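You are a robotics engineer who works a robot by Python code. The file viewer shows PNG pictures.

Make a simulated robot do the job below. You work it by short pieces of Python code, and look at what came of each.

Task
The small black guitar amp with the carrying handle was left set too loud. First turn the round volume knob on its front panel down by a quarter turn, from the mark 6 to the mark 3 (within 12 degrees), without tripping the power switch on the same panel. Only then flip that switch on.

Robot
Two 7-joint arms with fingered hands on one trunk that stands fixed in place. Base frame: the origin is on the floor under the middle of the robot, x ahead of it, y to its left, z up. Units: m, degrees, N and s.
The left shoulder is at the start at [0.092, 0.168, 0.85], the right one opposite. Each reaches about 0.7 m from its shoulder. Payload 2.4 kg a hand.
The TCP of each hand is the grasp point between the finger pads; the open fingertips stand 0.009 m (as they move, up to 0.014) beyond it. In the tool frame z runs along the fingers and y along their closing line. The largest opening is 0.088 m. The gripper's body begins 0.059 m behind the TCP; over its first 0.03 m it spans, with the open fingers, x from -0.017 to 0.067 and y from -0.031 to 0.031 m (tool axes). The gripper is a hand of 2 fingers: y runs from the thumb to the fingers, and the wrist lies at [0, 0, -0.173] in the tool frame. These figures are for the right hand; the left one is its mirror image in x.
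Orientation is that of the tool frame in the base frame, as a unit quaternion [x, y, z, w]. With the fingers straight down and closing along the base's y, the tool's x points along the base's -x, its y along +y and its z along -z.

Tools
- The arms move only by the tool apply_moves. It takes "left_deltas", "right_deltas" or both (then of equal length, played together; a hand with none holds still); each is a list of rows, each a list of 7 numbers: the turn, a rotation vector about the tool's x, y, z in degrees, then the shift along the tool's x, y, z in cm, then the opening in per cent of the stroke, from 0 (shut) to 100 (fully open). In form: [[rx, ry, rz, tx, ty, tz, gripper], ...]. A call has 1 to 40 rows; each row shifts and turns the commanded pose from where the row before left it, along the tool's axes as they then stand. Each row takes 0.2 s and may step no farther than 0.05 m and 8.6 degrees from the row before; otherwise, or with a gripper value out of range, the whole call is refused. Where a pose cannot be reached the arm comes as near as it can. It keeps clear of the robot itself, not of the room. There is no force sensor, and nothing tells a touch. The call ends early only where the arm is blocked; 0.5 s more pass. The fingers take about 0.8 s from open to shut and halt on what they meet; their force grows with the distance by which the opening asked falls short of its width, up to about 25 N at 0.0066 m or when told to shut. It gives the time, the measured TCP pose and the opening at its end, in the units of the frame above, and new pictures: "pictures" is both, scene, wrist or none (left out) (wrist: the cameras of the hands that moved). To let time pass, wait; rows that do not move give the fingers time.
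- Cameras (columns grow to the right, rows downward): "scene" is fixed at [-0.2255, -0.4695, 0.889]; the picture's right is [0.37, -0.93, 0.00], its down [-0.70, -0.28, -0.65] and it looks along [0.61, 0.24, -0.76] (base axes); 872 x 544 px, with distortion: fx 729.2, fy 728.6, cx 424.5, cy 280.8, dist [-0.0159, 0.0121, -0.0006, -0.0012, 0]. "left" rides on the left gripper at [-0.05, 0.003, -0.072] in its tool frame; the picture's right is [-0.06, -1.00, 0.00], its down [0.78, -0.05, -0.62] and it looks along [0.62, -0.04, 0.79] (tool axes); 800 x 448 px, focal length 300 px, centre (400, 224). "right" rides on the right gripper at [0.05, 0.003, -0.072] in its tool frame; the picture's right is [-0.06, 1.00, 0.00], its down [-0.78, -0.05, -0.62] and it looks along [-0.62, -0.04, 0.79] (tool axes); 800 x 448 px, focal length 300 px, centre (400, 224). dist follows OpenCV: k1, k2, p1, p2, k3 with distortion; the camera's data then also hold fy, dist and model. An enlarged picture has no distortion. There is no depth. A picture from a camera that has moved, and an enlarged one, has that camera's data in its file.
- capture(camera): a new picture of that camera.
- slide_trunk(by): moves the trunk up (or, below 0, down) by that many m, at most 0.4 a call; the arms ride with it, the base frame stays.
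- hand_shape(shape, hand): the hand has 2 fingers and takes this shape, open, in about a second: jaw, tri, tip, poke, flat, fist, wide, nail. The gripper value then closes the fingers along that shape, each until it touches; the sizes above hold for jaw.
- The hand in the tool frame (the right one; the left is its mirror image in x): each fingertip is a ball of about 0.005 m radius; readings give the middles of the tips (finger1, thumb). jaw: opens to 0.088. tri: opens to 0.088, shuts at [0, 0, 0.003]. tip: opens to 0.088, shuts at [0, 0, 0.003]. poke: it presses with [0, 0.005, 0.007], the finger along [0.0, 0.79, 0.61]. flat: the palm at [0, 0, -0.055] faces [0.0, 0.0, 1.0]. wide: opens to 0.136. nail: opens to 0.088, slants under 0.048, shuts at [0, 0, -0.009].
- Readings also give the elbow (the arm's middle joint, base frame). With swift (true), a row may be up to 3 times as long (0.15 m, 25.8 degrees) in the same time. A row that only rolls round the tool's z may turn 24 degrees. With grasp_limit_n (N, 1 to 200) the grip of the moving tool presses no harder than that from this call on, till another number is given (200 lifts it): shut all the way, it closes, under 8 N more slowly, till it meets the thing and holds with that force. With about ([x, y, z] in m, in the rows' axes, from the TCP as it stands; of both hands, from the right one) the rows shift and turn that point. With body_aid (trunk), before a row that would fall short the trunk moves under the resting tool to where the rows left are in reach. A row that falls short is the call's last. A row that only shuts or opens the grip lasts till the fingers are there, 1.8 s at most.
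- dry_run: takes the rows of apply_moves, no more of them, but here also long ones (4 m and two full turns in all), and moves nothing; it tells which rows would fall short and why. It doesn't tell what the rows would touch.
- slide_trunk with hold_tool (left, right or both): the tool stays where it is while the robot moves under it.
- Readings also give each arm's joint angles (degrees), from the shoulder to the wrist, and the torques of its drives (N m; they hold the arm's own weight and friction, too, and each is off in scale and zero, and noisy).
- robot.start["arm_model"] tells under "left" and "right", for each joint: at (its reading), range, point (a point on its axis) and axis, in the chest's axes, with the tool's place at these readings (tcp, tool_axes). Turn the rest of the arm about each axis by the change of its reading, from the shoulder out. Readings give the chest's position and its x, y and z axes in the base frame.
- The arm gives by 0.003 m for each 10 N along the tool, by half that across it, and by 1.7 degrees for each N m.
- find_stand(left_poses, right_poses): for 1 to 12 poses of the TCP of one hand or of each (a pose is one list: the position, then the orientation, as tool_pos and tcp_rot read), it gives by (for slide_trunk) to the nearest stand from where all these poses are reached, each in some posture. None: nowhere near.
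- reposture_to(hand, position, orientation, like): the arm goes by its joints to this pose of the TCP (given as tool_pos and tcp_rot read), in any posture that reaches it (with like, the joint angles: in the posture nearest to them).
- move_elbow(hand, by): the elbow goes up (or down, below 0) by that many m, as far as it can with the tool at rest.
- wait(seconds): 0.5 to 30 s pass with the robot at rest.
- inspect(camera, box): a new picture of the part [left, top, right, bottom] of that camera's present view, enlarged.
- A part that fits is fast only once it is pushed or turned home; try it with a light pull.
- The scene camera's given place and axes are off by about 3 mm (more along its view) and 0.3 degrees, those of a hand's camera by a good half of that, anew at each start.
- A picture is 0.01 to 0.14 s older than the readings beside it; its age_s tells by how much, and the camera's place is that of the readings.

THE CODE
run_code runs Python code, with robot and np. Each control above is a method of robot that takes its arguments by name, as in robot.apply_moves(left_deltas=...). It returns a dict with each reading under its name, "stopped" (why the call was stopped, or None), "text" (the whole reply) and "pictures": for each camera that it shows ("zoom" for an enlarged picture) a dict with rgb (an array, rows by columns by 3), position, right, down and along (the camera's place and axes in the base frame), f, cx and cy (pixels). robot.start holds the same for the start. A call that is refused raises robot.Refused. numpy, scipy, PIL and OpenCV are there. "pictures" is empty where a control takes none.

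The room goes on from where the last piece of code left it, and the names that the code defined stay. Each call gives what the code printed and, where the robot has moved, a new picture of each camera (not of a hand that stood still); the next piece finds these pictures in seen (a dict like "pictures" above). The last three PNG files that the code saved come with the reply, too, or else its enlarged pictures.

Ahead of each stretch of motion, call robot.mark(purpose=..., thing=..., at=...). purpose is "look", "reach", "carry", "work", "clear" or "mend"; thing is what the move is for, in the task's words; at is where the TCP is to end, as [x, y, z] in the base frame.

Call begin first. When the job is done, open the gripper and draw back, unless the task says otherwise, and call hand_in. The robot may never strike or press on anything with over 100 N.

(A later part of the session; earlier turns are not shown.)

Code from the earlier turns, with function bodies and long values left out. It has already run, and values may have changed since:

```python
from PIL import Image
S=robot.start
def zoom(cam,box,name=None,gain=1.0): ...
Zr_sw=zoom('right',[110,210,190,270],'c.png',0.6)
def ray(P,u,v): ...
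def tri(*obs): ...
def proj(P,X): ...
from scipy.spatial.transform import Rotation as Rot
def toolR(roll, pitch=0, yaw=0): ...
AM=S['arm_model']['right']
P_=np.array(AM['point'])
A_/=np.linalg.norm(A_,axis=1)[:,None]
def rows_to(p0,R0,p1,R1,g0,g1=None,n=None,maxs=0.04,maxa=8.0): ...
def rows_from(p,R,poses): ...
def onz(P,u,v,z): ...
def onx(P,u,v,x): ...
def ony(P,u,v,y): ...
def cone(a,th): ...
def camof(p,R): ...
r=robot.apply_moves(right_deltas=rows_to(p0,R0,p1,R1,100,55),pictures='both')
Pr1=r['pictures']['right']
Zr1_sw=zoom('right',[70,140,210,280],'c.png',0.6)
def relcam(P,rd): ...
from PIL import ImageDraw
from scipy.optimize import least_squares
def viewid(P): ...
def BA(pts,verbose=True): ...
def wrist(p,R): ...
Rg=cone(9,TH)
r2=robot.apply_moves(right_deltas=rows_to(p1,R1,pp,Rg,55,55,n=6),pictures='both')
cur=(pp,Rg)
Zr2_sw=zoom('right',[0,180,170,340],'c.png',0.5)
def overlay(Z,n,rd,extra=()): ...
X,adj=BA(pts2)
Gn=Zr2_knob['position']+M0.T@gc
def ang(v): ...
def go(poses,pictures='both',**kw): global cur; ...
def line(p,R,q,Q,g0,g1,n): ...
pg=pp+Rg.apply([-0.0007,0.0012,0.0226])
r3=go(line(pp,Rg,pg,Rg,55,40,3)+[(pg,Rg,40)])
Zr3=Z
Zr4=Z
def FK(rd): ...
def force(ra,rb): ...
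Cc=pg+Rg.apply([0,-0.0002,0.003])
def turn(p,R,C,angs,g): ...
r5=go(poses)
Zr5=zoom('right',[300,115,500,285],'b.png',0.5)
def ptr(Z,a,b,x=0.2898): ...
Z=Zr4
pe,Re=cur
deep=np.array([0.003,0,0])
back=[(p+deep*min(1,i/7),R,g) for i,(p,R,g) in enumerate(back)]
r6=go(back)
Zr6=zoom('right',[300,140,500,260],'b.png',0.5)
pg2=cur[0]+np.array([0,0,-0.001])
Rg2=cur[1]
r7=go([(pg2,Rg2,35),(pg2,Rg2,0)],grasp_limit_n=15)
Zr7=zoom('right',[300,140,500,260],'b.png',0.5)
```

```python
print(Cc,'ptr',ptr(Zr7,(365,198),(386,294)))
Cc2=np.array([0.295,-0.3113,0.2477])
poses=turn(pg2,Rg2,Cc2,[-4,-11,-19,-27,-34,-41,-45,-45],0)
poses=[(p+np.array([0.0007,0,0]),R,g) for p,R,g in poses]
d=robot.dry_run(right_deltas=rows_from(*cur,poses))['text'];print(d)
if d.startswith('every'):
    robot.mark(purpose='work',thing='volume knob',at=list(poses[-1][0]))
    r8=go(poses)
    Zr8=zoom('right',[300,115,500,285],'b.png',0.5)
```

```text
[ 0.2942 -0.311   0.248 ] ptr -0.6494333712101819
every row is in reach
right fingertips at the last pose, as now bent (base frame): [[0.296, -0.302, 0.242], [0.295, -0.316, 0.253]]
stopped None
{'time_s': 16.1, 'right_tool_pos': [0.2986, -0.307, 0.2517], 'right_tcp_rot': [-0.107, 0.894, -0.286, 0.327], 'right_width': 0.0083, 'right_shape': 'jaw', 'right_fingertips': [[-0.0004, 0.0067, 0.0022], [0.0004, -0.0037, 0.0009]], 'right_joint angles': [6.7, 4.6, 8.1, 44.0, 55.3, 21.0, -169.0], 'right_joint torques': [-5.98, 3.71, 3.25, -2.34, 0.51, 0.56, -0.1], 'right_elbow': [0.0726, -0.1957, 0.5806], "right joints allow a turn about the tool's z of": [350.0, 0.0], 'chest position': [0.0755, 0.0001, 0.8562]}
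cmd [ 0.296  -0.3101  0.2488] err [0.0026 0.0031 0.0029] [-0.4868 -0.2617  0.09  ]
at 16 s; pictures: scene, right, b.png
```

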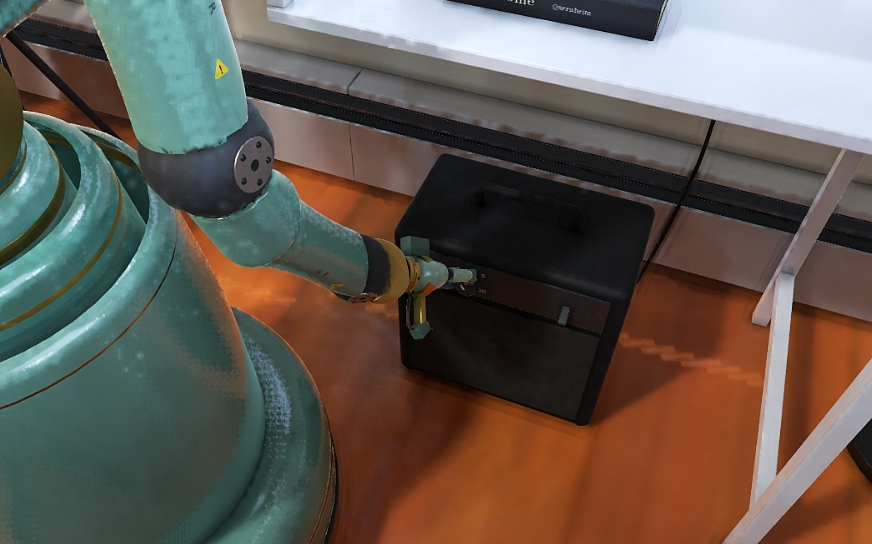

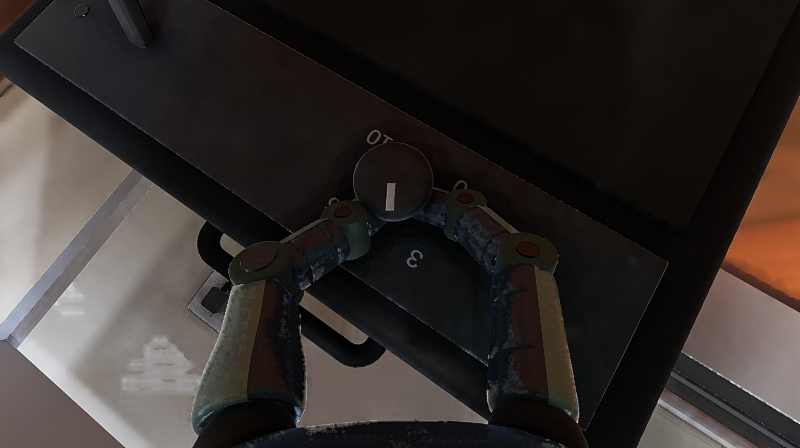

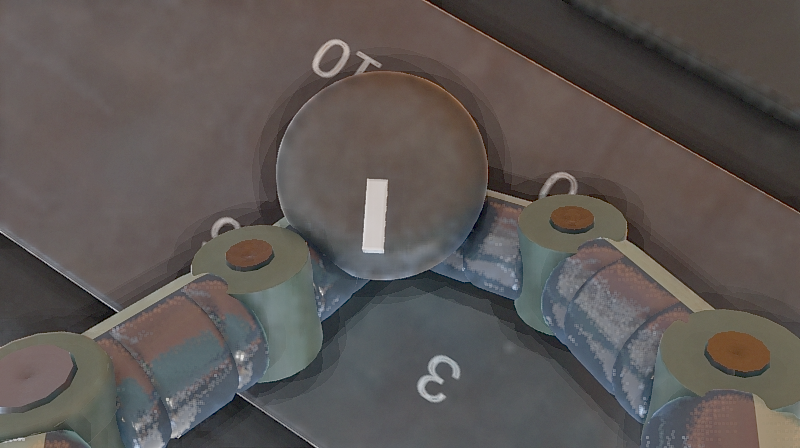

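```python
print('ptr',ptr(Zr8,(377,179),(373,250)),'edge',ang(onx(Zr8,427,0,0.308)-onx(Zr8,800,215,0.308)))
pe,Re=cur
# target: first stroke's start pose turned by -22 deg, 1 mm deeper than the first grip
pt,Rt,_=turn(pg+np.array([0.001,0,-0.0007]),Rg,Cc2,[-22],0)[0]
poses=[(pe,Re,45)]+line(pe,Re,pt,Rt,45,45,4)+[(pt,Rt,45)]
robot.mark(purpose='mend',thing='volume knob',at=list(pt))
r9=go(poses)
Zr9=zoom('right',[300,115,500,285],'b.png',0.5)
```

```text
ptr -30.66732822873289 edge 90.2634770395921
stopped None
{'time_s': 18.8, 'right_tool_pos': [0.292, -0.3111, 0.2512], 'right_tcp_rot': [-0.037, 0.934, -0.105, 0.34], 'right_width': 0.0395, 'right_shape': 'jaw', 'right_fingertips': [[0.0013, 0.0249, 0.0029], [-0.0003, -0.0257, 0.0027]], 'right_joint angles': [1.3, 16.1, -3.0, 53.0, 58.0, 3.9, -141.2], 'right_joint torques': [-0.48, 2.13, 0.99, 1.2, -0.1, 0.11, -0.03], 'right_elbow': [0.0475, -0.2416, 0.5939], "right joints allow a turn about the tool's z of": [330.0, -150.0], 'chest position': [0.076, 0.0, 0.8567]}
cmd [ 0.2933 -0.3105  0.2495] err [-0.0013 -0.0006  0.0017] [-0.0838  0.0093  0.2411]
at 19 s; pictures: scene, right, b.png
```

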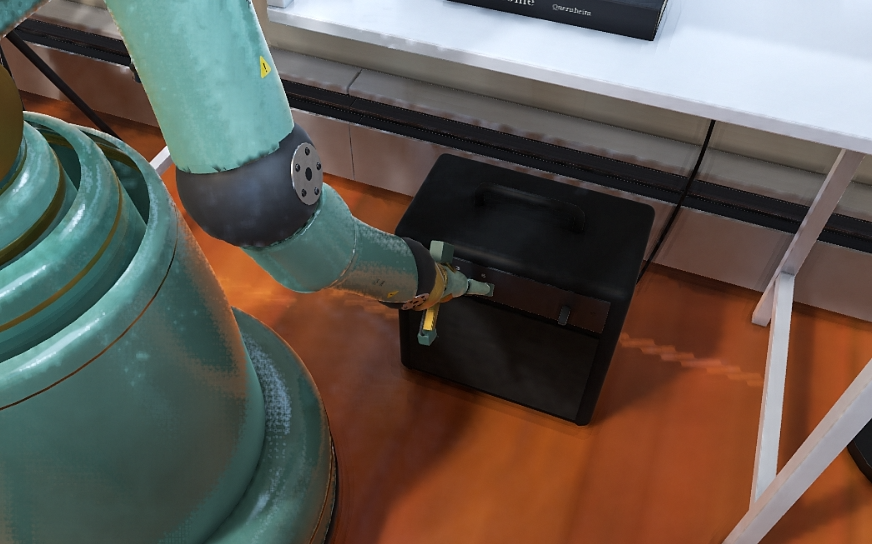

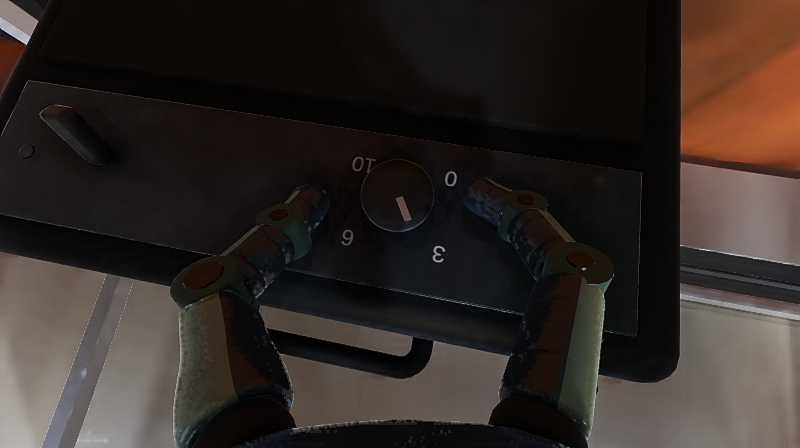

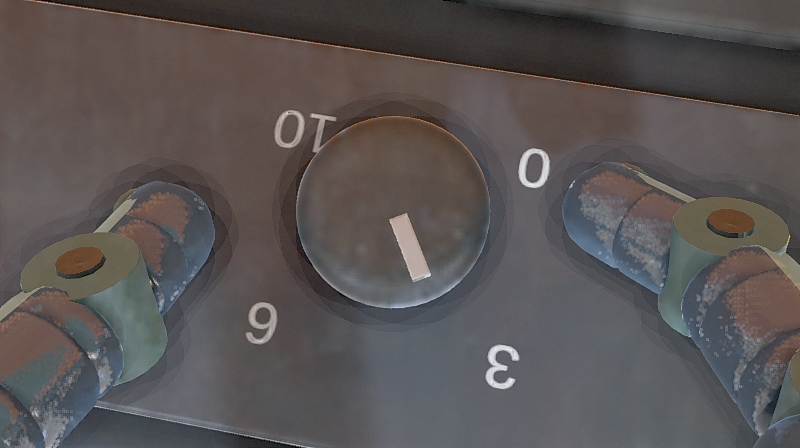

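```python
print('ptr',ptr(Zr9,(398,216),(422,278)),'edge',ang(onx(Zr9,25,0,0.308)-onx(Zr9,800,115,0.308)))
pg3=pt+np.array([0.0006,-0.0002,-0.001])
r10=go([(pg3,Rt,35),(pg3,Rt,0)],grasp_limit_n=12)
Zr10=zoom('right',[300,115,500,285],'b.png',0.5)
print(force(r9,r10))
```

```text
ptr -30.909540642761858 edge 90.00446707305603
stopped None
{'time_s': 20.4, 'right_tool_pos': [0.2917, -0.3113, 0.2486], 'right_tcp_rot': [-0.037, 0.934, -0.106, 0.339], 'right_width': 0.017, 'right_shape': 'jaw', 'right_fingertips': [[-0.0002, 0.0142, 0.0029], [0.0012, -0.0135, 0.0026]], 'right_joint angles': [1.9, 16.7, -4.6, 51.9, 58.3, 4.8, -140.1], 'right_joint torques': [2.03, 2.67, 0.8, 2.24, -0.04, 0.37, 0.01], 'right_elbow': [0.048, -0.2432, 0.5939], "right joints allow a turn about the tool's z of": [330.0, -150.0], 'chest position': [0.076, -0.0002, 0.8566]}
cmd [ 0.2939 -0.3107  0.2485] err [-0.0022 -0.0006  0.0001] [0.0188 0.1207 0.19  ]
(array([ 4.7259, -0.4502, -2.1543]), array([ 0.1018,  0.424 , -0.3341, -0.063 ,  0.085 ,  0.0221,  0.0401]))
at 20 s; pictures: scene, right, b.png
```

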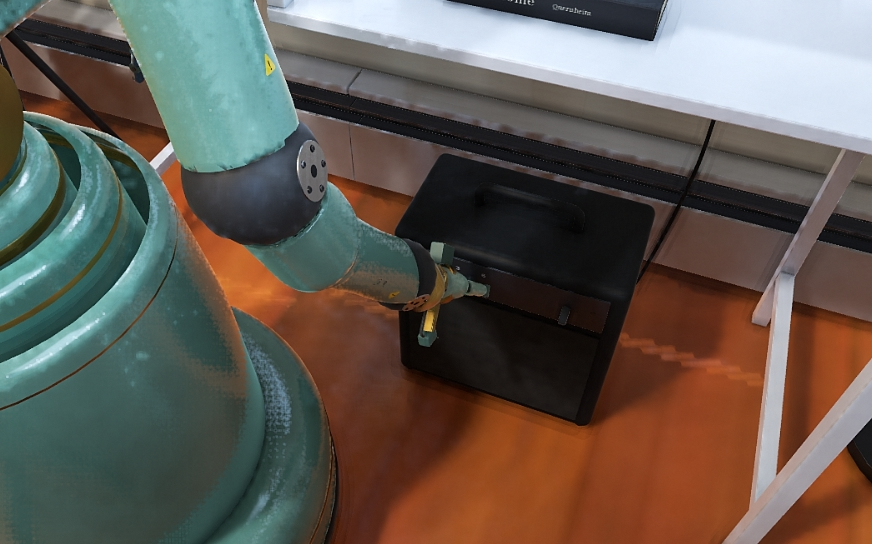

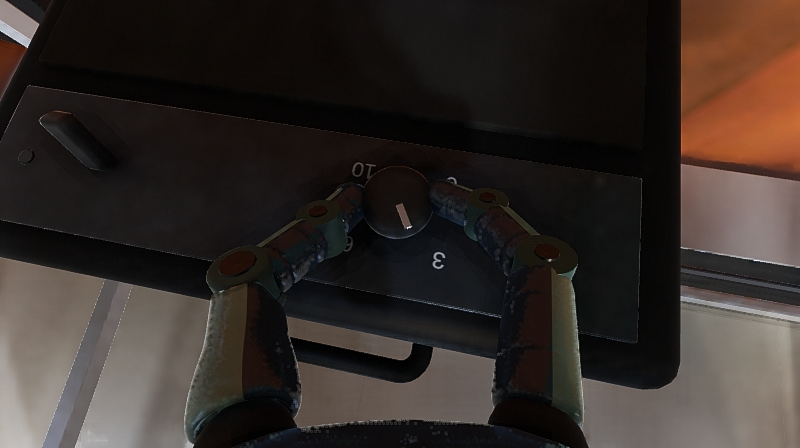

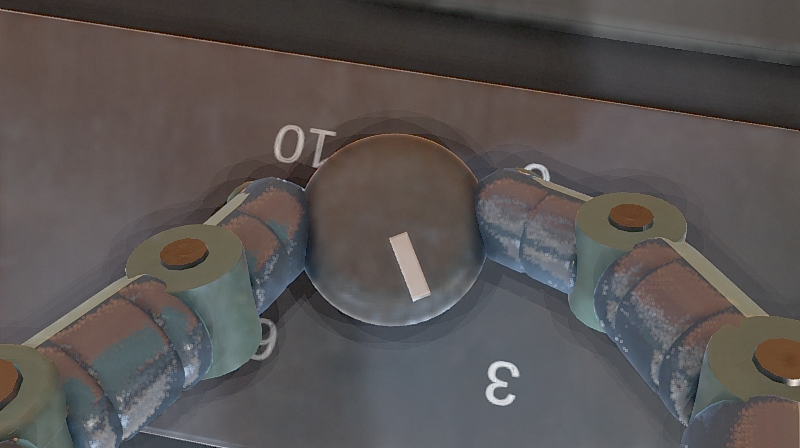

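```python
print('ptr',ptr(Zr10,(398,235),(422,297)))
Cc3=pg3+Rt.apply([0,0,0.002])
poses=turn(pg3,Rt,Cc3,[-4,-10,-16,-16],0)
d=robot.dry_run(right_deltas=rows_from(*cur,poses))['text'];print(d)
if d.startswith('every'):
    robot.mark(purpose='work',thing='volume knob',at=list(poses[-1][0]))
    r11=go(poses)
    Zr11=zoom('right',[300,115,500,285],'b.png',0.5)
```

```text
ptr -31.04926530309921
every row is in reach
right fingertips at the last pose, as now bent (base frame): [[0.295, -0.298, 0.24], [0.295, -0.322, 0.253]]
stopped None
{'time_s': 21.4, 'right_tool_pos': [0.2913, -0.3109, 0.2484], 'right_tcp_rot': [-0.085, 0.911, -0.233, 0.329], 'right_width': 0.0167, 'right_shape': 'jaw', 'right_fingertips': [[-0.0002, 0.0142, 0.0029], [0.0003, -0.0125, 0.0036]], 'right_joint angles': [4.4, 4.7, 12.0, 48.0, 47.5, 12.2, -159.1], 'right_joint torques': [3.24, 0.58, -0.37, 2.73, -0.28, 0.19, 0.0], 'right_elbow': [0.0605, -0.1949, 0.5818], "right joints allow a turn about the tool's z of": [340.0, -20.0], 'chest position': [0.0759, 0.0001, 0.8566]}
cmd [ 0.2939 -0.3103  0.2483] err [-0.0026 -0.0006  0.0001] [-0.2679  0.2634  0.1076]
at 21 s; pictures: scene, right, b.png
```

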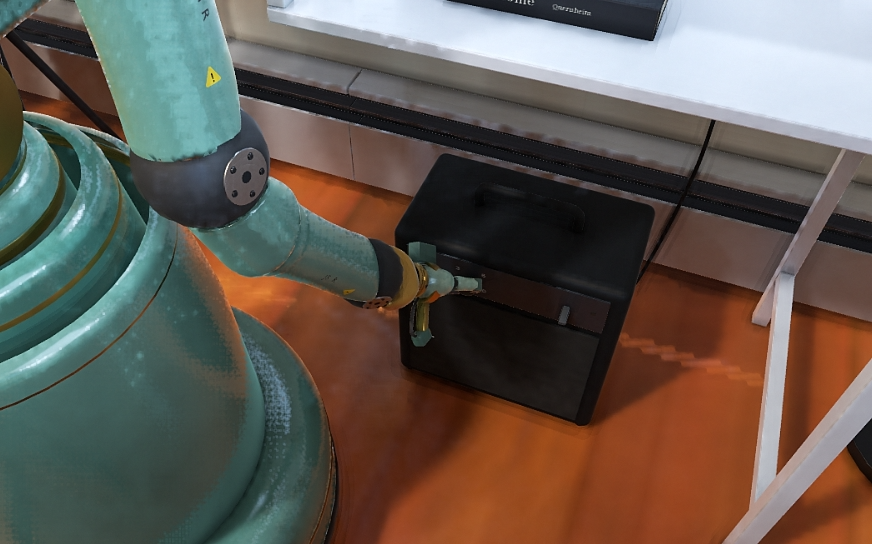

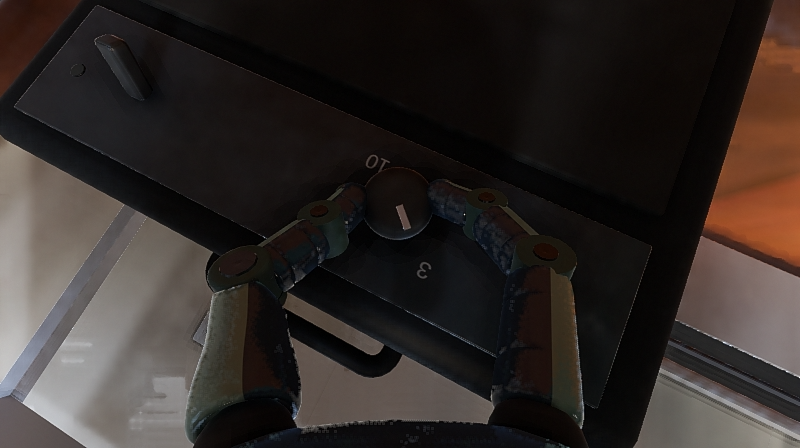

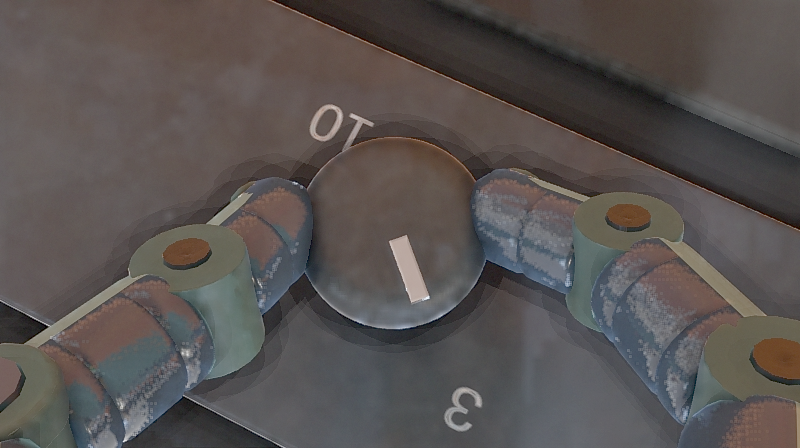

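```python
print('ptr',ptr(Zr11,(398,238),(421,299)),'edge',ang(onx(Zr11,272,0,0.308)-onx(Zr11,800,233,0.308)))
Zr11_sw=zoom('right',[55,15,185,115],'a.png',0.45)
Zs_sh=zoom('scene',[235,0,395,70],'b.png',1.3)
Zs_sw2=zoom('scene',[540,292,600,337],'c.png',0.5)
```

```text
ptr -46.36023760459289 edge 90.3617021487469
at 21 s; pictures: a.png, b.png, c.png
```

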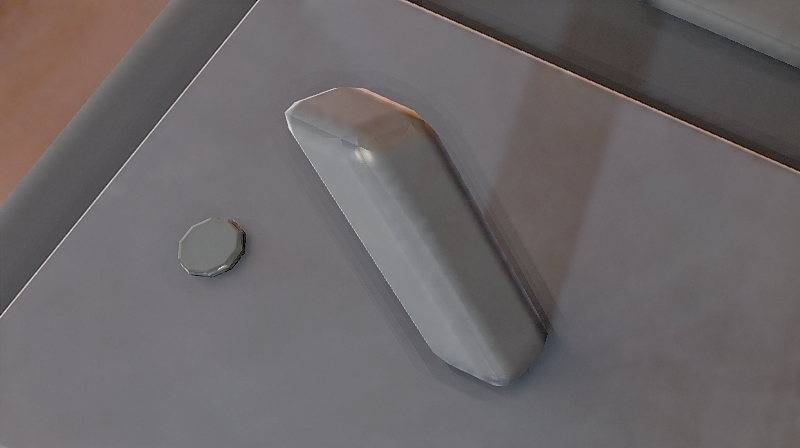

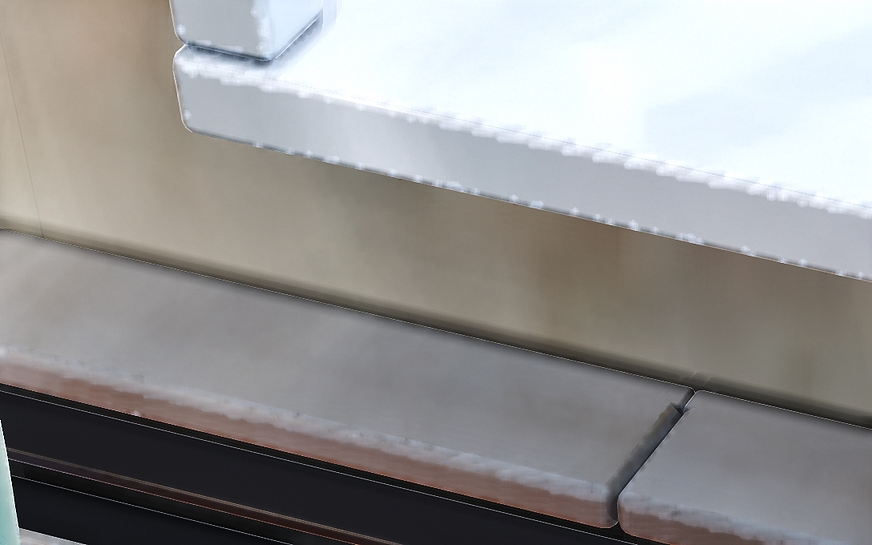

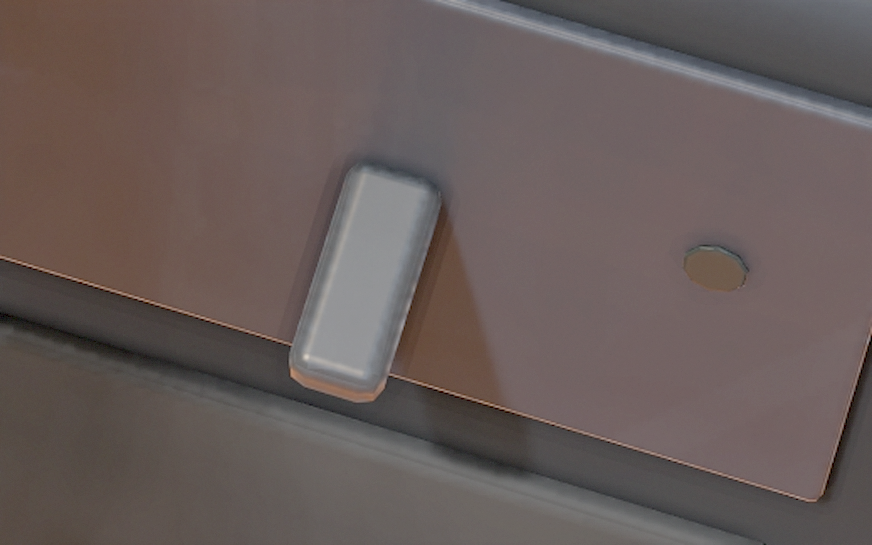

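```python
from scipy.spatial import ConvexHull
sil=[(Zs_sw2,(716,268),[(345,180),(358,164),(400,171),(436,187),(441,205),(413,295),(386,388),(374,402),(335,394),(300,385),(290,368),(291,350),(318,262)]),
(Zr11_sw,(211,246),[(286,113),(296,102),(335,88),(360,88),(417,113),(432,131),(490,228),(549,337),(534,364),(505,386),(470,373),(436,353),(360,237),(291,131)]),
(Zr2_sw,(139,221),[(179,95),(191,70),(206,61),(248,53),(266,60),(320,98),(374,135),(378,150),(372,176),(330,184),(312,181),(248,143),(184,104)]),
(Zr1_sw,(361,280),[(321,127),(333,108),(356,93),(372,95),(430,113),(484,132),(498,158),(472,185),(458,185),(395,168),(330,150)]),
(Zr_sw,(228,277),[(384,124),(392,114),(420,105),(462,104),(478,113),(492,175),(506,240),(481,264),(432,271),(418,265),(401,195)])]
u=np.random.RandomState(0).randn(120,3);u/=np.linalg.norm(u,axis=1)[:,None]
def box(x):
    yc,zc,al,L,w,t,b=x;rr=0.0015
    d=np.array([-np.cos(al),0,np.sin(al)]);n=np.array([np.sin(al),0,np.cos(al)]);o=np.array([0.308,yc,zc])
    C=[o+d*l+np.array([0,sy*(w/2-rr),0])+n*sz*(t/2-rr) for l in (b+rr,L-rr) for sy in(-1,1) for sz in (-1,1)]
    return (np.array(C)[:,None]+rr*u[None]).reshape(-1,3)
def res(x):
    B=box(x[:7]);out=[]
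    for i,(Z,lamp,ps) in enumerate(sil):
        off=np.array(lamp)-proj(Z,X['lamp'])
        D=B-Z['position'];z=D@Z['along'];uv=np.c_[Z['cx']+Z['f']*(D@Z['right'])/z,Z['cy']+Z['f']*(D@Z['down'])/z]+off+x[7+2*i:9+2*i]*1e3
        E=ConvexHull(uv).equations
        out+=list((np.array(ps)@E[:,:2].T+E[:,2]).max(1))
    return np.r_[out,x[7:]*1e3*0.7]
s=least_squares(res,np.r_[[-0.4267,0.247,-0.45,0.02,0.009,0.008,-0.001],np.zeros(10)],x_scale=np.r_[[1e-3,1e-3,.05,1e-3,1e-3,1e-3,1e-3],np.ones(10)*1e-3],diff_step=None)
print(s.x[:7],np.degrees(s.x[2]),np.sqrt(np.mean(s.fun**2)),s.x[7:]*1e3)
LV=s.x[:7]
# shelf: front-left lower corner
for z in (0.585,0.59,0.595,0.6,0.605,0.61):
    print(z,onz(Zs_sh,187,130,z),onz(Pr1,700,311,z),onz(Pr1,520,322,z))
```

```text
[-0.4265  0.2469 -0.4357  0.0195  0.0088  0.0067 -0.002 ] -24.962081198762764 1.4155314499976372 [ 1.2473  1.146  -1.2728  0.9613  1.4059 -0.034   0.7297 -0.6978  1.1477
 -0.6525]
0.585 [ 0.2247 -0.1554  0.585 ] [ 0.4171 -0.1812  0.585 ] [ 0.5635 -0.317   0.585 ]
0.59 [ 0.2173 -0.1606  0.59  ] [ 0.4223 -0.1786  0.59  ] [ 0.5716 -0.317   0.59  ]
0.595 [ 0.2099 -0.1657  0.595 ] [ 0.4275 -0.176   0.595 ] [ 0.5796 -0.317   0.595 ]
0.6 [ 0.2025 -0.1709  0.6   ] [ 0.4327 -0.1733  0.6   ] [ 0.5877 -0.3169  0.6   ]
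0.605 [ 0.195  -0.1761  0.605 ] [ 0.438  -0.1707  0.605 ] [ 0.5957 -0.3169  0.605 ]
0.61 [ 0.1876 -0.1812  0.61  ] [ 0.4432 -0.168   0.61  ] [ 0.6038 -0.3169  0.61  ]
at 21 s; pictures: none, as the robot has not moved
```

```python
TA=np.array(AM['tool_axes']).T
def fkq(qd,rd):
    q=np.radians(np.array(qd)-np.array(AM['at']))
    Cx=np.array(rd['chest axes']).T;cp=np.array(rd['chest position'])
    R=Rot.identity();t=np.zeros(3);ax=[];pt=[]
    for i in range(7):
        a=R.apply(A_[i]);p=R.apply(P_[i])+t
        ax.append(Cx@a);pt.append(Cx@p+cp)
        Q=Rot.from_rotvec(a*q[i]);R=Q*R;t=Q.apply(t-p)+p
    tcp=Cx@(R.apply(AM['tcp'])+t)+cp
    J=np.vstack([np.array([np.cross(a,tcp-p) for a,p in zip(ax,pt)]).T,np.array(ax).T])
    return tcp,Rot.from_matrix(Cx@R.as_matrix()@TA),J,np.array(pt)
def track(q,rd,poses,sub=5,W=np.ones(7)):
    q=np.array(q,float);p,R,_,_=fkq(q,rd);out=[]
    for pq,Rq,*_ in poses:
        for pi,Ri,_ in line(p,R,pq,Rq,0,0,sub):
            for it in range(6):
                t,Rt_,J,pt_=fkq(q,rd);e=np.r_[pi-t,0.3*(Ri*Rt_.inv()).as_rotvec()];J=J.copy();J[3:]*=0.3;J=J*W
                q+=np.degrees(W*(J.T@np.linalg.solve(J@J.T+1e-5*np.eye(6),e)))
        p,R=np.array(pq),Rq;out.append((q.copy(),fkq(q,rd)[3][3],np.linalg.norm(e)))
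    return out
seq=[S,r,r2,r3,r5,r6,r8,r9,r11]
for a,b in zip(seq,seq[1:]):
    pb,Rb,_,pt_=fkq(b['right_joint angles'],b)
    o=track(a['right_joint angles'],b,[(pb,Rb)],sub=30)[-1]
    print(o[0].round(0),np.round(b['right_joint angles']),o[1],b['right_elbow'])
```

```text
[ -9.  37. -24.  51.  14.  51. -33.] [ -9.  37. -24.  51.  13.  51. -33.] [ 0.0184 -0.3225  0.6385] [0.0197, -0.3216, 0.6375]
[  2.  35. -28.  55.   4.  12. -46.] [  2.  35. -28.  55.   4.  12. -45.] [ 0.0546 -0.3119  0.6222] [0.0547, -0.3092, 0.6194]
[  9.  31. -31.  44.   3.  16. -44.] [  8.  31. -31.  44.   3.  16. -44.] [ 0.0803 -0.2958  0.6101] [0.0808, -0.2956, 0.6087]
[  14.  -10.   52.   43.  -33.   20. -122.] [   6.    7.    1.   43.   65.   26. -173.] [ 0.0956 -0.1428  0.5788] [0.0668, -0.202, 0.5787]
[ 19.  39. -66.  44.  60.  22. -75.] [ 19.  38. -65.  44.  59.  22. -74.] [ 0.1112 -0.317   0.6232] [0.1128, -0.32, 0.6259]
[   7.    6.    3.   44.   62.   23. -172.] [   7.    5.    8.   44.   55.   21. -169.] [ 0.071  -0.1988  0.582 ] [0.0726, -0.1957, 0.5806]
[   1.   17.   -5.   53.   66.    5. -148.] [   1.   16.   -3.   53.   58.    4. -141.] [ 0.05   -0.2439  0.5944] [0.0475, -0.2416, 0.5939]
[   4.    5.   12.   48.   48.   12. -159.] [   4.    5.   12.   48.   48.   12. -159.] [ 0.0609 -0.1951  0.583 ] [0.0605, -0.1949, 0.5818]
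at 21 s; pictures: none, as the robot has not moved
```

```python
piv=np.array([0.308,-0.4265,0.2469])
def lever(l,al): return piv+l*np.array([-np.cos(np.radians(al)),0,np.sin(np.radians(al))])
Sh=fkq(r11['right_joint angles'],r11)[3][1];print(Sh)
pe,Re=cur
ret=pe-Re.apply([0,0,0.022])+np.array([-0.006,0,0])
def plan(a,th,rho,back=0.022,l=0.014):
    R=cone(a,th)*Rot.from_euler('z',rho,degrees=True)
    pgs=lever(l,-25)-R.apply([0,0,0.003])
    pre=pgs-R.apply([0,0,back])+np.array([-0.008,0,0])
    P=line(pe,Re,ret,Re,45,45,2)+line(ret,Re,pre,R,45,35,5)+line(pre,R,pgs,R,35,35,3)+[(lever(l,al)-R.apply([0,0,0.003]),R,0) for al in (0,25)]
    return P,pgs,R
for a in (-26,-22,-18):
  for th in (58,62,66,70):
    P,pgs,R=plan(a,th,0)
    wd=np.linalg.norm(wrist(pgs,R)-Sh)
    if wd>0.5235: print(a,th,round(wd,4));continue
    o=track(r11['right_joint angles'],r11,P)
    print(a,th,round(wd,4),'elbow x',np.array([x[1][0] for x in o]).round(3),o[-3][0].round(0))
```

```text
[ 0.0931 -0.1668  0.8513]
-26 58 0.5257
-26 62 0.5221 elbow x [0.049 0.034 0.04  0.049 0.06  0.073 0.087 0.097 0.109 0.141 0.116 0.112] [  22.   25.  -18.   19.   65.    8. -141.]
-26 66 0.5195 elbow x [0.049 0.034 0.042 0.056 0.073 0.09  0.108 0.116 0.125 0.139 0.131 0.128] [  22.   14.   37.   25.   43.   -5. -174.]
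-26 70 0.5181 elbow x [0.049 0.034 0.045 0.065 0.087 0.108 0.129 0.136 0.143 0.153 0.148 0.146] [  27.    9.   61.   28.   14.  -10. -170.]
-22 58 0.5255
-22 62 0.5218 elbow x [0.049 0.034 0.039 0.048 0.058 0.07  0.083 0.095 0.109 0.141 0.115 0.107] [  22.   18.   31.   20.   99.   -9. -221.]
-22 66 0.5193 elbow x [0.049 0.034 0.041 0.055 0.071 0.086 0.102 0.112 0.123 0.139 0.128 0.124] [  22.   15.   39.   26.   45.  -10. -176.]
-22 70 0.5178 elbow x [0.049 0.034 0.044 0.063 0.084 0.103 0.122 0.129 0.138 0.15  0.143 0.14 ] [  26.   11.   57.   28.   17.  -14. -167.]
-18 58 0.5262
-18 62 0.5226 elbow x [0.049 0.034 0.038 0.046 0.056 0.067 0.081 0.094 0.112 0.147 0.12  0.108] [  24.   20.   34.   17.   89.  -14. -212.]
-18 66 0.52 elbow x [0.049 0.034 0.041 0.053 0.068 0.082 0.098 0.109 0.122 0.141 0.128 0.121] [  23.   17.   40.   24.   49.  -15. -178.]
-18 70 0.5186 elbow x [0.049 0.034 0.044 0.062 0.081 0.098 0.115 0.124 0.135 0.149 0.14  0.136] [  26.   14.   52.   27.   23.  -18. -166.]
at 21 s; pictures: none, as the robot has not moved
```

```python
for a in (-31,-28,-25):
  for th in (63,64.5,66):
    P,pgs,R=plan(a,th,6)
    wd=np.linalg.norm(wrist(pgs,R)-Sh)
    if wd>0.5235: print(a,th,round(wd,4));continue
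    o=track(r11['right_joint angles'],r11,P)
    print(a,th,round(wd,4),'elbow x',np.array([x[1][0] for x in o])[6:].round(3),o[6][0].round(0),o[-3][0].round(0),o[-1][0].round(0),'min j7',min(x[0][6] for x in o).round(0))
    print('   ',robot.dry_run(right_deltas=rows_from(*cur,P))['text'].split('\n')[0], R.apply([0,1,0]))
```

```text
-31 63 0.523 elbow x [0.098 0.106 0.117 0.153 0.123 0.119] [  14.    4.   47.   46.   37.   -8. -172.] [  24.   20.    1.   14.   50.   11. -142.] [  18.   10.   41.   35.   45.   -3. -174.] min j7 -174.0
    right hand would fall short: row 2, 10 (row 2: the arm would meet the robot's body; short by 0.012 m and 0.0 degrees; another posture of the arm reaches the last pose; with body_aid the robot looks for a place from which the rows are in reach) [ 0.0931  0.8769 -0.4715]
-31 64.5 0.522 elbow x [0.107 0.114 0.123 0.144 0.128 0.127] [  16.    2.   54.   47.   31.  -10. -173.] [  23.   17.   17.   19.   49.    7. -156.] [  20.    7.   50.   36.   37.   -6. -176.] min j7 -176.0
    right hand would fall short: row 2, 10 (row 2: the arm would meet the robot's body; short by 0.012 m and 0.0 degrees; another posture of the arm reaches the last pose; with body_aid the robot looks for a place from which the rows are in reach) [ 0.0943  0.8756 -0.4736]
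-31 66 0.5212 elbow x [0.116 0.122 0.13  0.144 0.135 0.134] [  19.   -0.   59.   48.   25.  -12. -174.] [  23.   14.   33.   22.   42.    3. -166.] [  23.    5.   57.   37.   29.   -8. -176.] min j7 -176.0
    right hand would fall short: row 2, 10 (row 2: the arm would meet the robot's body; short by 0.012 m and 0.0 degrees; another posture of the arm reaches the last pose; with body_aid the robot looks for a place from which the rows are in reach) [ 0.0955  0.8744 -0.4758]
-28 63 0.5218 elbow x [0.096 0.104 0.115 0.139 0.121 0.119] [  13.    5.   47.   47.   36.  -12. -168.] [  21.   22.   -2.   20.   62.    7. -148.] [  18.   10.   43.   37.   43.   -8. -173.] min j7 -173.0
    right hand would fall short: row 2, 10 (row 2: the arm would meet the robot's body; short by 0.012 m and 0.0 degrees; another posture of the arm reaches the last pose; with body_aid the robot looks for a place from which the rows are in reach) [ 0.0931  0.9004 -0.425 ]
-28 64.5 0.5208 elbow x [0.104 0.112 0.121 0.137 0.127 0.126] [  16.    3.   53.   48.   30.  -14. -169.] [  21.   18.   17.   23.   57.    2. -163.] [  20.    8.   51.   38.   34.  -10. -173.] min j7 -173.0
    right hand would fall short: row 2, 10 (row 2: the arm would meet the robot's body; short by 0.012 m and 0.0 degrees; another posture of the arm reaches the last pose; with body_aid the robot looks for a place from which the rows are in reach) [ 0.0943  0.8992 -0.4272]
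-28 66 0.52 elbow x [0.113 0.12  0.128 0.14  0.134 0.132] [  18.    1.   58.   49.   24.  -16. -169.] [  23.   14.   37.   24.   45.   -2. -170.] [  22.    6.   56.   38.   26.  -12. -171.] min j7 -172.0
    right hand would fall short: row 2, 10 (row 2: the arm would meet the robot's body; short by 0.012 m and 0.0 degrees; another posture of the arm reaches the last pose; with body_aid the robot looks for a place from which the rows are in reach) [ 0.0955  0.8981 -0.4294]
-25 63 0.5212 elbow x [0.093 0.103 0.114 0.136 0.121 0.117] [  13.    6.   45.   48.   36.  -15. -165.] [  21.   25.  -16.   22.   78.    6. -149.] [  18.   11.   42.   37.   42.  -11. -169.] min j7 -174.0
    right hand would fall short: row 2, 10 (row 2: the arm would meet the robot's body; short by 0.012 m and 0.0 degrees; another posture of the arm reaches the last pose; with body_aid the robot looks for a place from which the rows are in reach) [ 0.0931  0.9214 -0.3773]
-25 64.5 0.5202 elbow x [0.101 0.11  0.12  0.135 0.126 0.123] [  15.    4.   51.   49.   30.  -18. -165.] [  21.   18.   23.   24.   67.   -3. -176.] [  19.    9.   48.   38.   34.  -13. -167.] min j7 -176.0
    right hand would fall short: row 2, 10 (row 2: the arm would meet the robot's body; short by 0.012 m and 0.0 degrees; another posture of the arm reaches the last pose; with body_aid the robot looks for a place from which the rows are in reach) [ 0.0943  0.9204 -0.3795]
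-25 66 0.5193 elbow x [0.109 0.117 0.127 0.139 0.132 0.129] [  17.    2.   55.   49.   24.  -19. -165.] [  23.   14.   41.   26.   45.   -7. -173.] [  21.    7.   54.   39.   26.  -15. -166.] min j7 -173.0
    right hand would fall short: row 2, 12 (row 2: the arm would meet the robot's body; short by 0.012 m and 0.0 degrees; another posture of the arm reaches the last pose; with body_aid the robot looks for a place from which the rows are in reach) [ 0.0955  0.9193 -0.3818]
at 21 s; pictures: scene
```

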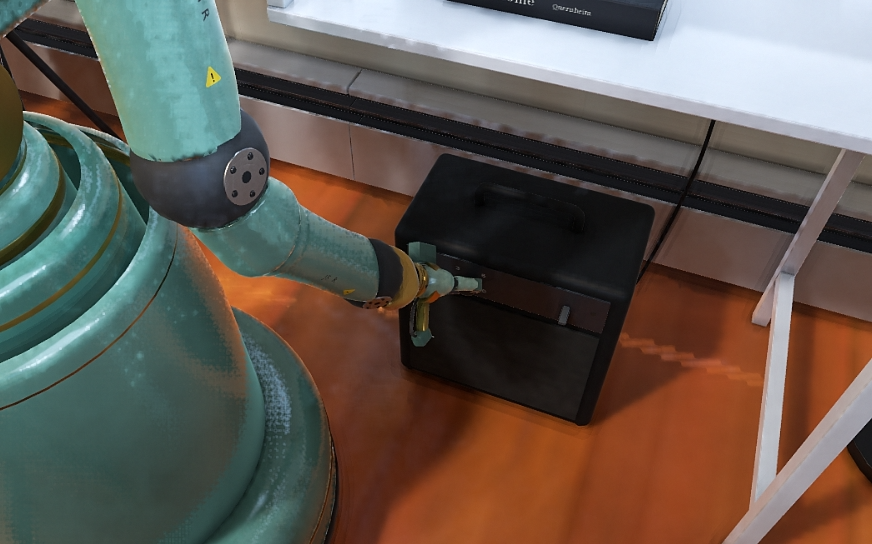

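```python
def plan(a,th,rho,back=0.015,l=0.014,ar=-16):
    R=cone(a,th)*Rot.from_euler('z',rho,degrees=True)
    pgs=lever(l,-25)-R.apply([0,0,0.003])
    pre=pgs-R.apply([0,0,back])+np.array([-0.012,0,0])
    ret=pe+np.array([-0.02,-0.002,0.006]);Rr=cone(ar,52)
    P=line(pe,Re,ret,Rr,45,45,3)+line(ret,Rr,pre,R,45,35,5)+line(pre,R,pgs,R,35,35,3)+[(lever(l,al)-R.apply([0,0,0.003]),R,0) for al in (0,25)]
    return P,pgs,R
for ar in (-16,-8):
 for a in (-28,-25):
  for th in (63,64.5,66):
    P,pgs,R=plan(a,th,6,ar=ar)
    wd=np.linalg.norm(wrist(pgs,R)-Sh)
    o=track(r11['right_joint angles'],r11,P)
    print(ar,a,th,round(wd,4),'elbow x',np.array([x[1][0] for x in o])[7:].round(3),o[7][0].round(0),o[-3][0].round(0),o[-1][0].round(0),'min j7',min(x[0][6] for x in o).round(0))
    print('   ',robot.dry_run(right_deltas=rows_from(*cur,P))['text'].split('\n')[0][:170])
```

```text
-16 -28 63 0.5218 elbow x [0.093 0.103 0.116 0.14  0.12  0.114] [  12.    9.   37.   43.   34.   -8. -156.] [  21.   20.    4.   20.   49.    6. -142.] [  17.   11.   36.   37.   36.   -6. -159.] min j7 -159.0
    every row is in reach
-16 -28 64.5 0.5208 elbow x [0.099 0.109 0.12  0.137 0.124 0.119] [  14.    7.   42.   44.   27.  -10. -156.] [  21.   17.   20.   23.   42.    2. -150.] [  18.    9.   43.   38.   28.   -9. -158.] min j7 -158.0
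    every row is in reach
-16 -28 66 0.52 elbow x [0.105 0.114 0.125 0.139 0.129 0.125] [  15.    5.   47.   44.   21.  -12. -155.] [  22.   14.   34.   24.   31.   -2. -154.] [  20.    8.   48.   38.   20.  -10. -156.] min j7 -156.0
    every row is in reach
-16 -25 63 0.5212 elbow x [0.09  0.1   0.113 0.136 0.117 0.111] [  11.   11.   33.   43.   37.  -10. -153.] [  20.   23.   -6.   22.   61.    4. -141.] [  16.   13.   33.   37.   38.   -9. -156.] min j7 -157.0
    every row is in reach
-16 -25 64.5 0.5202 elbow x [0.095 0.105 0.117 0.134 0.121 0.115] [  13.    9.   39.   44.   30.  -13. -152.] [  20.   19.   15.   24.   51.   -1. -153.] [  17.   11.   39.   38.   30.  -12. -154.] min j7 -156.0
    every row is in reach
-16 -25 66 0.5193 elbow x [0.1   0.11  0.121 0.136 0.125 0.12 ] [  14.    8.   43.   45.   24.  -15. -151.] [  21.   16.   30.   26.   37.   -5. -154.] [  18.   10.   43.   39.   23.  -13. -152.] min j7 -156.0
    every row is in reach
-8 -28 63 0.5218 elbow x [0.091 0.102 0.116 0.14  0.119 0.112] [  12.   10.   34.   43.   29.   -7. -148.] [  21.   20.    8.   20.   40.    5. -137.] [  16.   12.   33.   37.   30.   -6. -150.] min j7 -153.0
    every row is in reach
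-8 -28 64.5 0.5208 elbow x [0.095 0.106 0.119 0.138 0.122 0.116] [  13.    8.   38.   44.   22.   -9. -146.] [  21.   17.   22.   23.   32.    1. -142.] [  17.   11.   38.   38.   22.   -8. -148.] min j7 -153.0
    every row is in reach
-8 -28 66 0.52 elbow x [0.1   0.11  0.122 0.139 0.126 0.12 ] [  14.    7.   42.   44.   16.  -11. -144.] [  22.   15.   33.   24.   22.   -2. -144.] [  18.    9.   43.   38.   15.  -10. -145.] min j7 -153.0
    every row is in reach
-8 -25 63 0.5212 elbow x [0.087 0.098 0.112 0.135 0.116 0.108] [  10.   13.   29.   43.   32.   -9. -144.] [  20.   23.   -3.   22.   51.    3. -134.] [  15.   15.   28.   37.   34.   -8. -147.] min j7 -153.0
    every row is in reach
-8 -25 64.5 0.5202 elbow x [0.09  0.102 0.115 0.133 0.118 0.112] [  11.   11.   33.   44.   26.  -12. -142.] [  20.   19.   14.   24.   41.   -1. -141.] [  16.   13.   33.   38.   26.  -11. -144.] min j7 -153.0
    every row is in reach
-8 -25 66 0.5193 elbow x [0.094 0.105 0.118 0.134 0.121 0.115] [  12.   10.   37.   45.   20.  -14. -141.] [  21.   17.   25.   26.   30.   -4. -142.] [  17.   12.   36.   39.   19.  -13. -141.] min j7 -153.0
    every row is in reach
at 21 s; pictures: scene
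```

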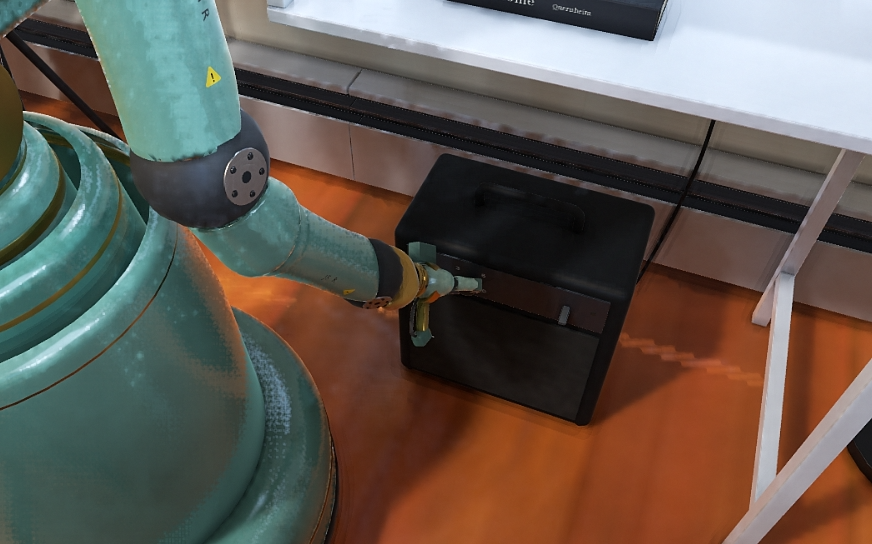

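```python
P,pgs,Rs=plan(-23,65,5,ar=-14)
o=track(r11['right_joint angles'],r11,P)
print(np.linalg.norm(wrist(pgs,Rs)-Sh),np.array([x[1][0] for x in o]).round(3),o[-3][0].round(0))
d=robot.dry_run(right_deltas=rows_from(*cur,P))['text'];print(d)
if d.startswith('every') and max(x[1][0] for x in o)<0.142:
    robot.mark(purpose='clear',thing='volume knob',at=list(P[2][0]))
    r12=go([(pe,Re,45)]+P[:3],pictures='none')
    robot.mark(purpose='reach',thing='power switch',at=list(pgs))
    r13=go(P[3:8]+[P[7]])
    Zr13=zoom('right',[300,115,500,285],'b.png',0.5)
    Zs13=zoom('scene',[435,250,505,320],'a.png',0.7)
```

```text
0.5197630937388354 [0.054 0.043 0.034 0.041 0.051 0.064 0.077 0.092 0.103 0.116 0.133 0.119
 0.113] [  20.   19.   16.   25.   51.   -4. -154.]
every row is in reach
right fingertips at the last pose, as now bent (base frame): [[0.295, -0.413, 0.248], [0.293, -0.437, 0.257]]
stopped None
{'time_s': 23.4, 'right_tool_pos': [0.2719, -0.3115, 0.2548], 'right_tcp_rot': [-0.041, 0.94, -0.112, 0.321], 'right_width': 0.0402, 'right_shape': 'jaw', 'right_fingertips': [[0.0004, 0.0247, 0.0024], [0.0003, -0.0262, 0.0031]], 'right_joint angles': [-2.9, 10.8, 8.3, 59.2, 45.2, -2.7, -139.1], 'right_joint torques': [-0.74, 2.37, 0.87, 1.35, 0.07, 0.08, 0.0], 'right_elbow': [0.0295, -0.2202, 0.5912], "right joints allow a turn about the tool's z of": [90.0, -200.0], 'chest position': [0.0758, -0.0017, 0.8549]}
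cmd [ 0.2739 -0.3123  0.2543] err [-0.002   0.0008  0.0005] [-0.4261  0.2546 -0.044 ]
stopped None
{'time_s': 24.8, 'right_tool_pos': [0.2751, -0.4183, 0.257], 'right_tcp_rot': [0.0, 0.957, -0.187, 0.22], 'right_width': 0.0314, 'right_shape': 'jaw', 'right_fingertips': [[0.0, 0.0196, 0.003], [0.0006, -0.0211, 0.003]], 'right_joint angles': [9.7, 10.9, 32.7, 47.9, 25.1, -15.4, -140.5], 'right_joint torques': [0.8, 2.5, 1.03, 1.66, -0.07, 0.1, 0.04], 'right_elbow': [0.0812, -0.2339, 0.5859], "right joints allow a turn about the tool's z of": [360.0, -230.0], 'chest position': [0.076, -0.0016, 0.8553]}
cmd [ 0.2757 -0.4201  0.256 ] err [-0.0006  0.0018  0.001 ] [0.246  0.0547 0.0979]
at 25 s; pictures: scene, right, b.png, a.png
```

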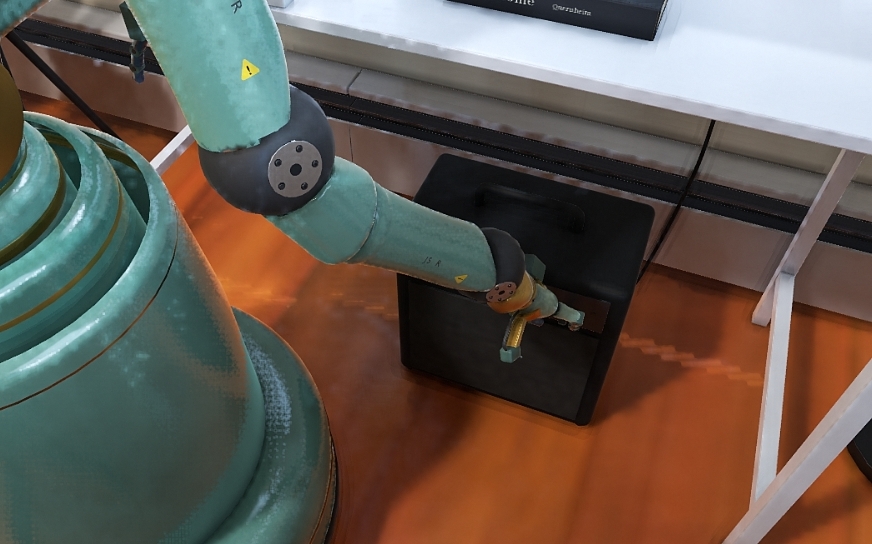

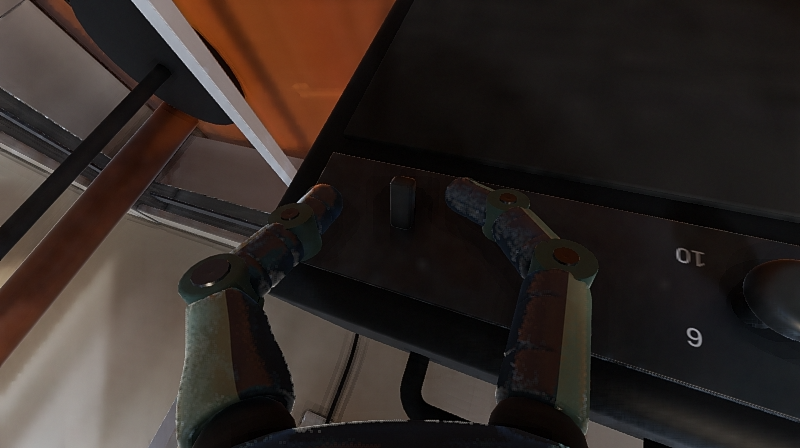

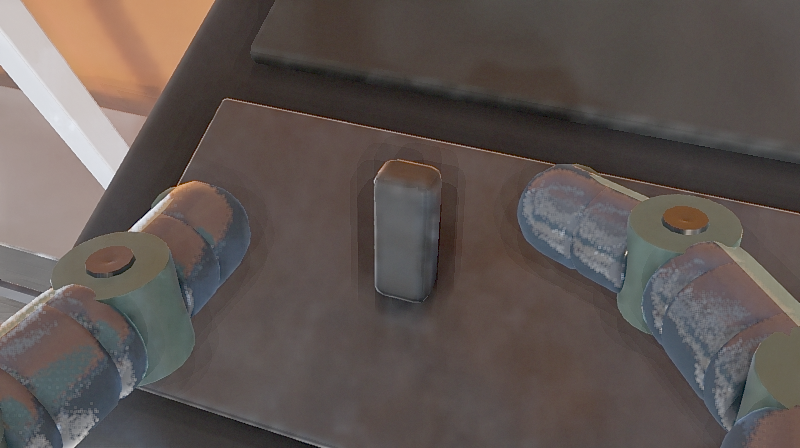

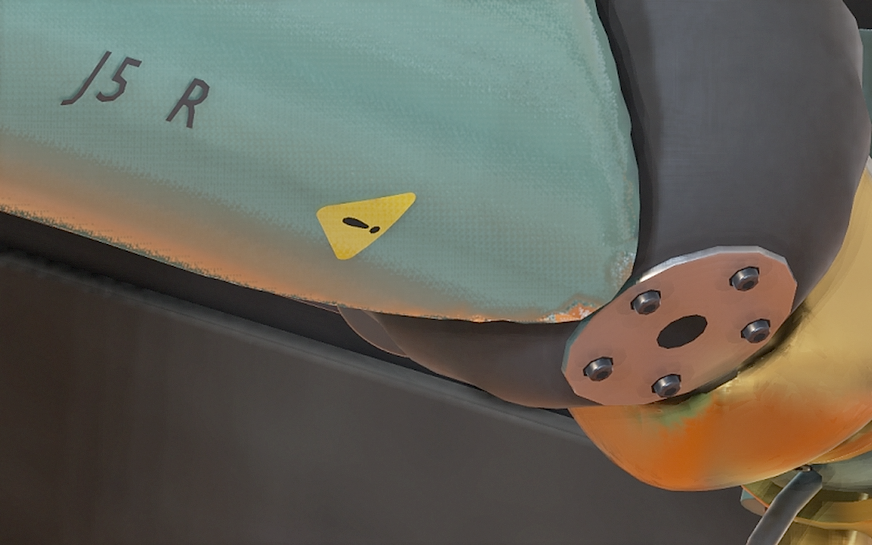

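```python
def hull_uv(Z,B):
    D=B-Z['position'];z=D@Z['along'];uv=np.c_[Z['cx']+Z['f']*(D@Z['right'])/z,Z['cy']+Z['f']*(D@Z['down'])/z]
    return uv[ConvexHull(uv).vertices]
Zr13=zoom('right',[300,115,500,285],'b.png',0.5)
im=Image.open('b.png');d=ImageDraw.Draw(im);h=hull_uv(Zr13,box(LV));d.polygon([tuple(v) for v in h],outline=(0,255,0));im.save('b.png')
overlay(Zr13,'b.png',r13,[(lever(0.014,-25),0.0005),(X['pan_br'],0.0005)])
print(h.min(0),h.max(0),relcam(Zr13,r13)[0])
Rm=Rot.from_quat(r13['right_tcp_rot'])
print('lever in tool (meas)',Rm.inv().apply(lever(0.014,-25)-np.array(r13['right_tool_pos'])),'cmd',cur[1].inv().apply(lever(0.014,-25)-cur[0]))
Mc=np.array([Zr13['right'],Zr13['down'],Zr13['along']])
print('in cam',Mc@(lever(0.014,-25)-Zr13['position']))
z=zoom('right',[660,230,800,370],'a.png',0.5)
```

```text
[383.4184 152.1467] [451.7938 294.6264] [ 0.0504  0.0008 -0.0736]
lever in tool (meas) [-0.0108 -0.0002  0.0248] cmd [-0.0108  0.0009  0.0231]
in cam [ 0.0025 -0.0132  0.1152]
at 25 s; pictures: b.png, a.png
```

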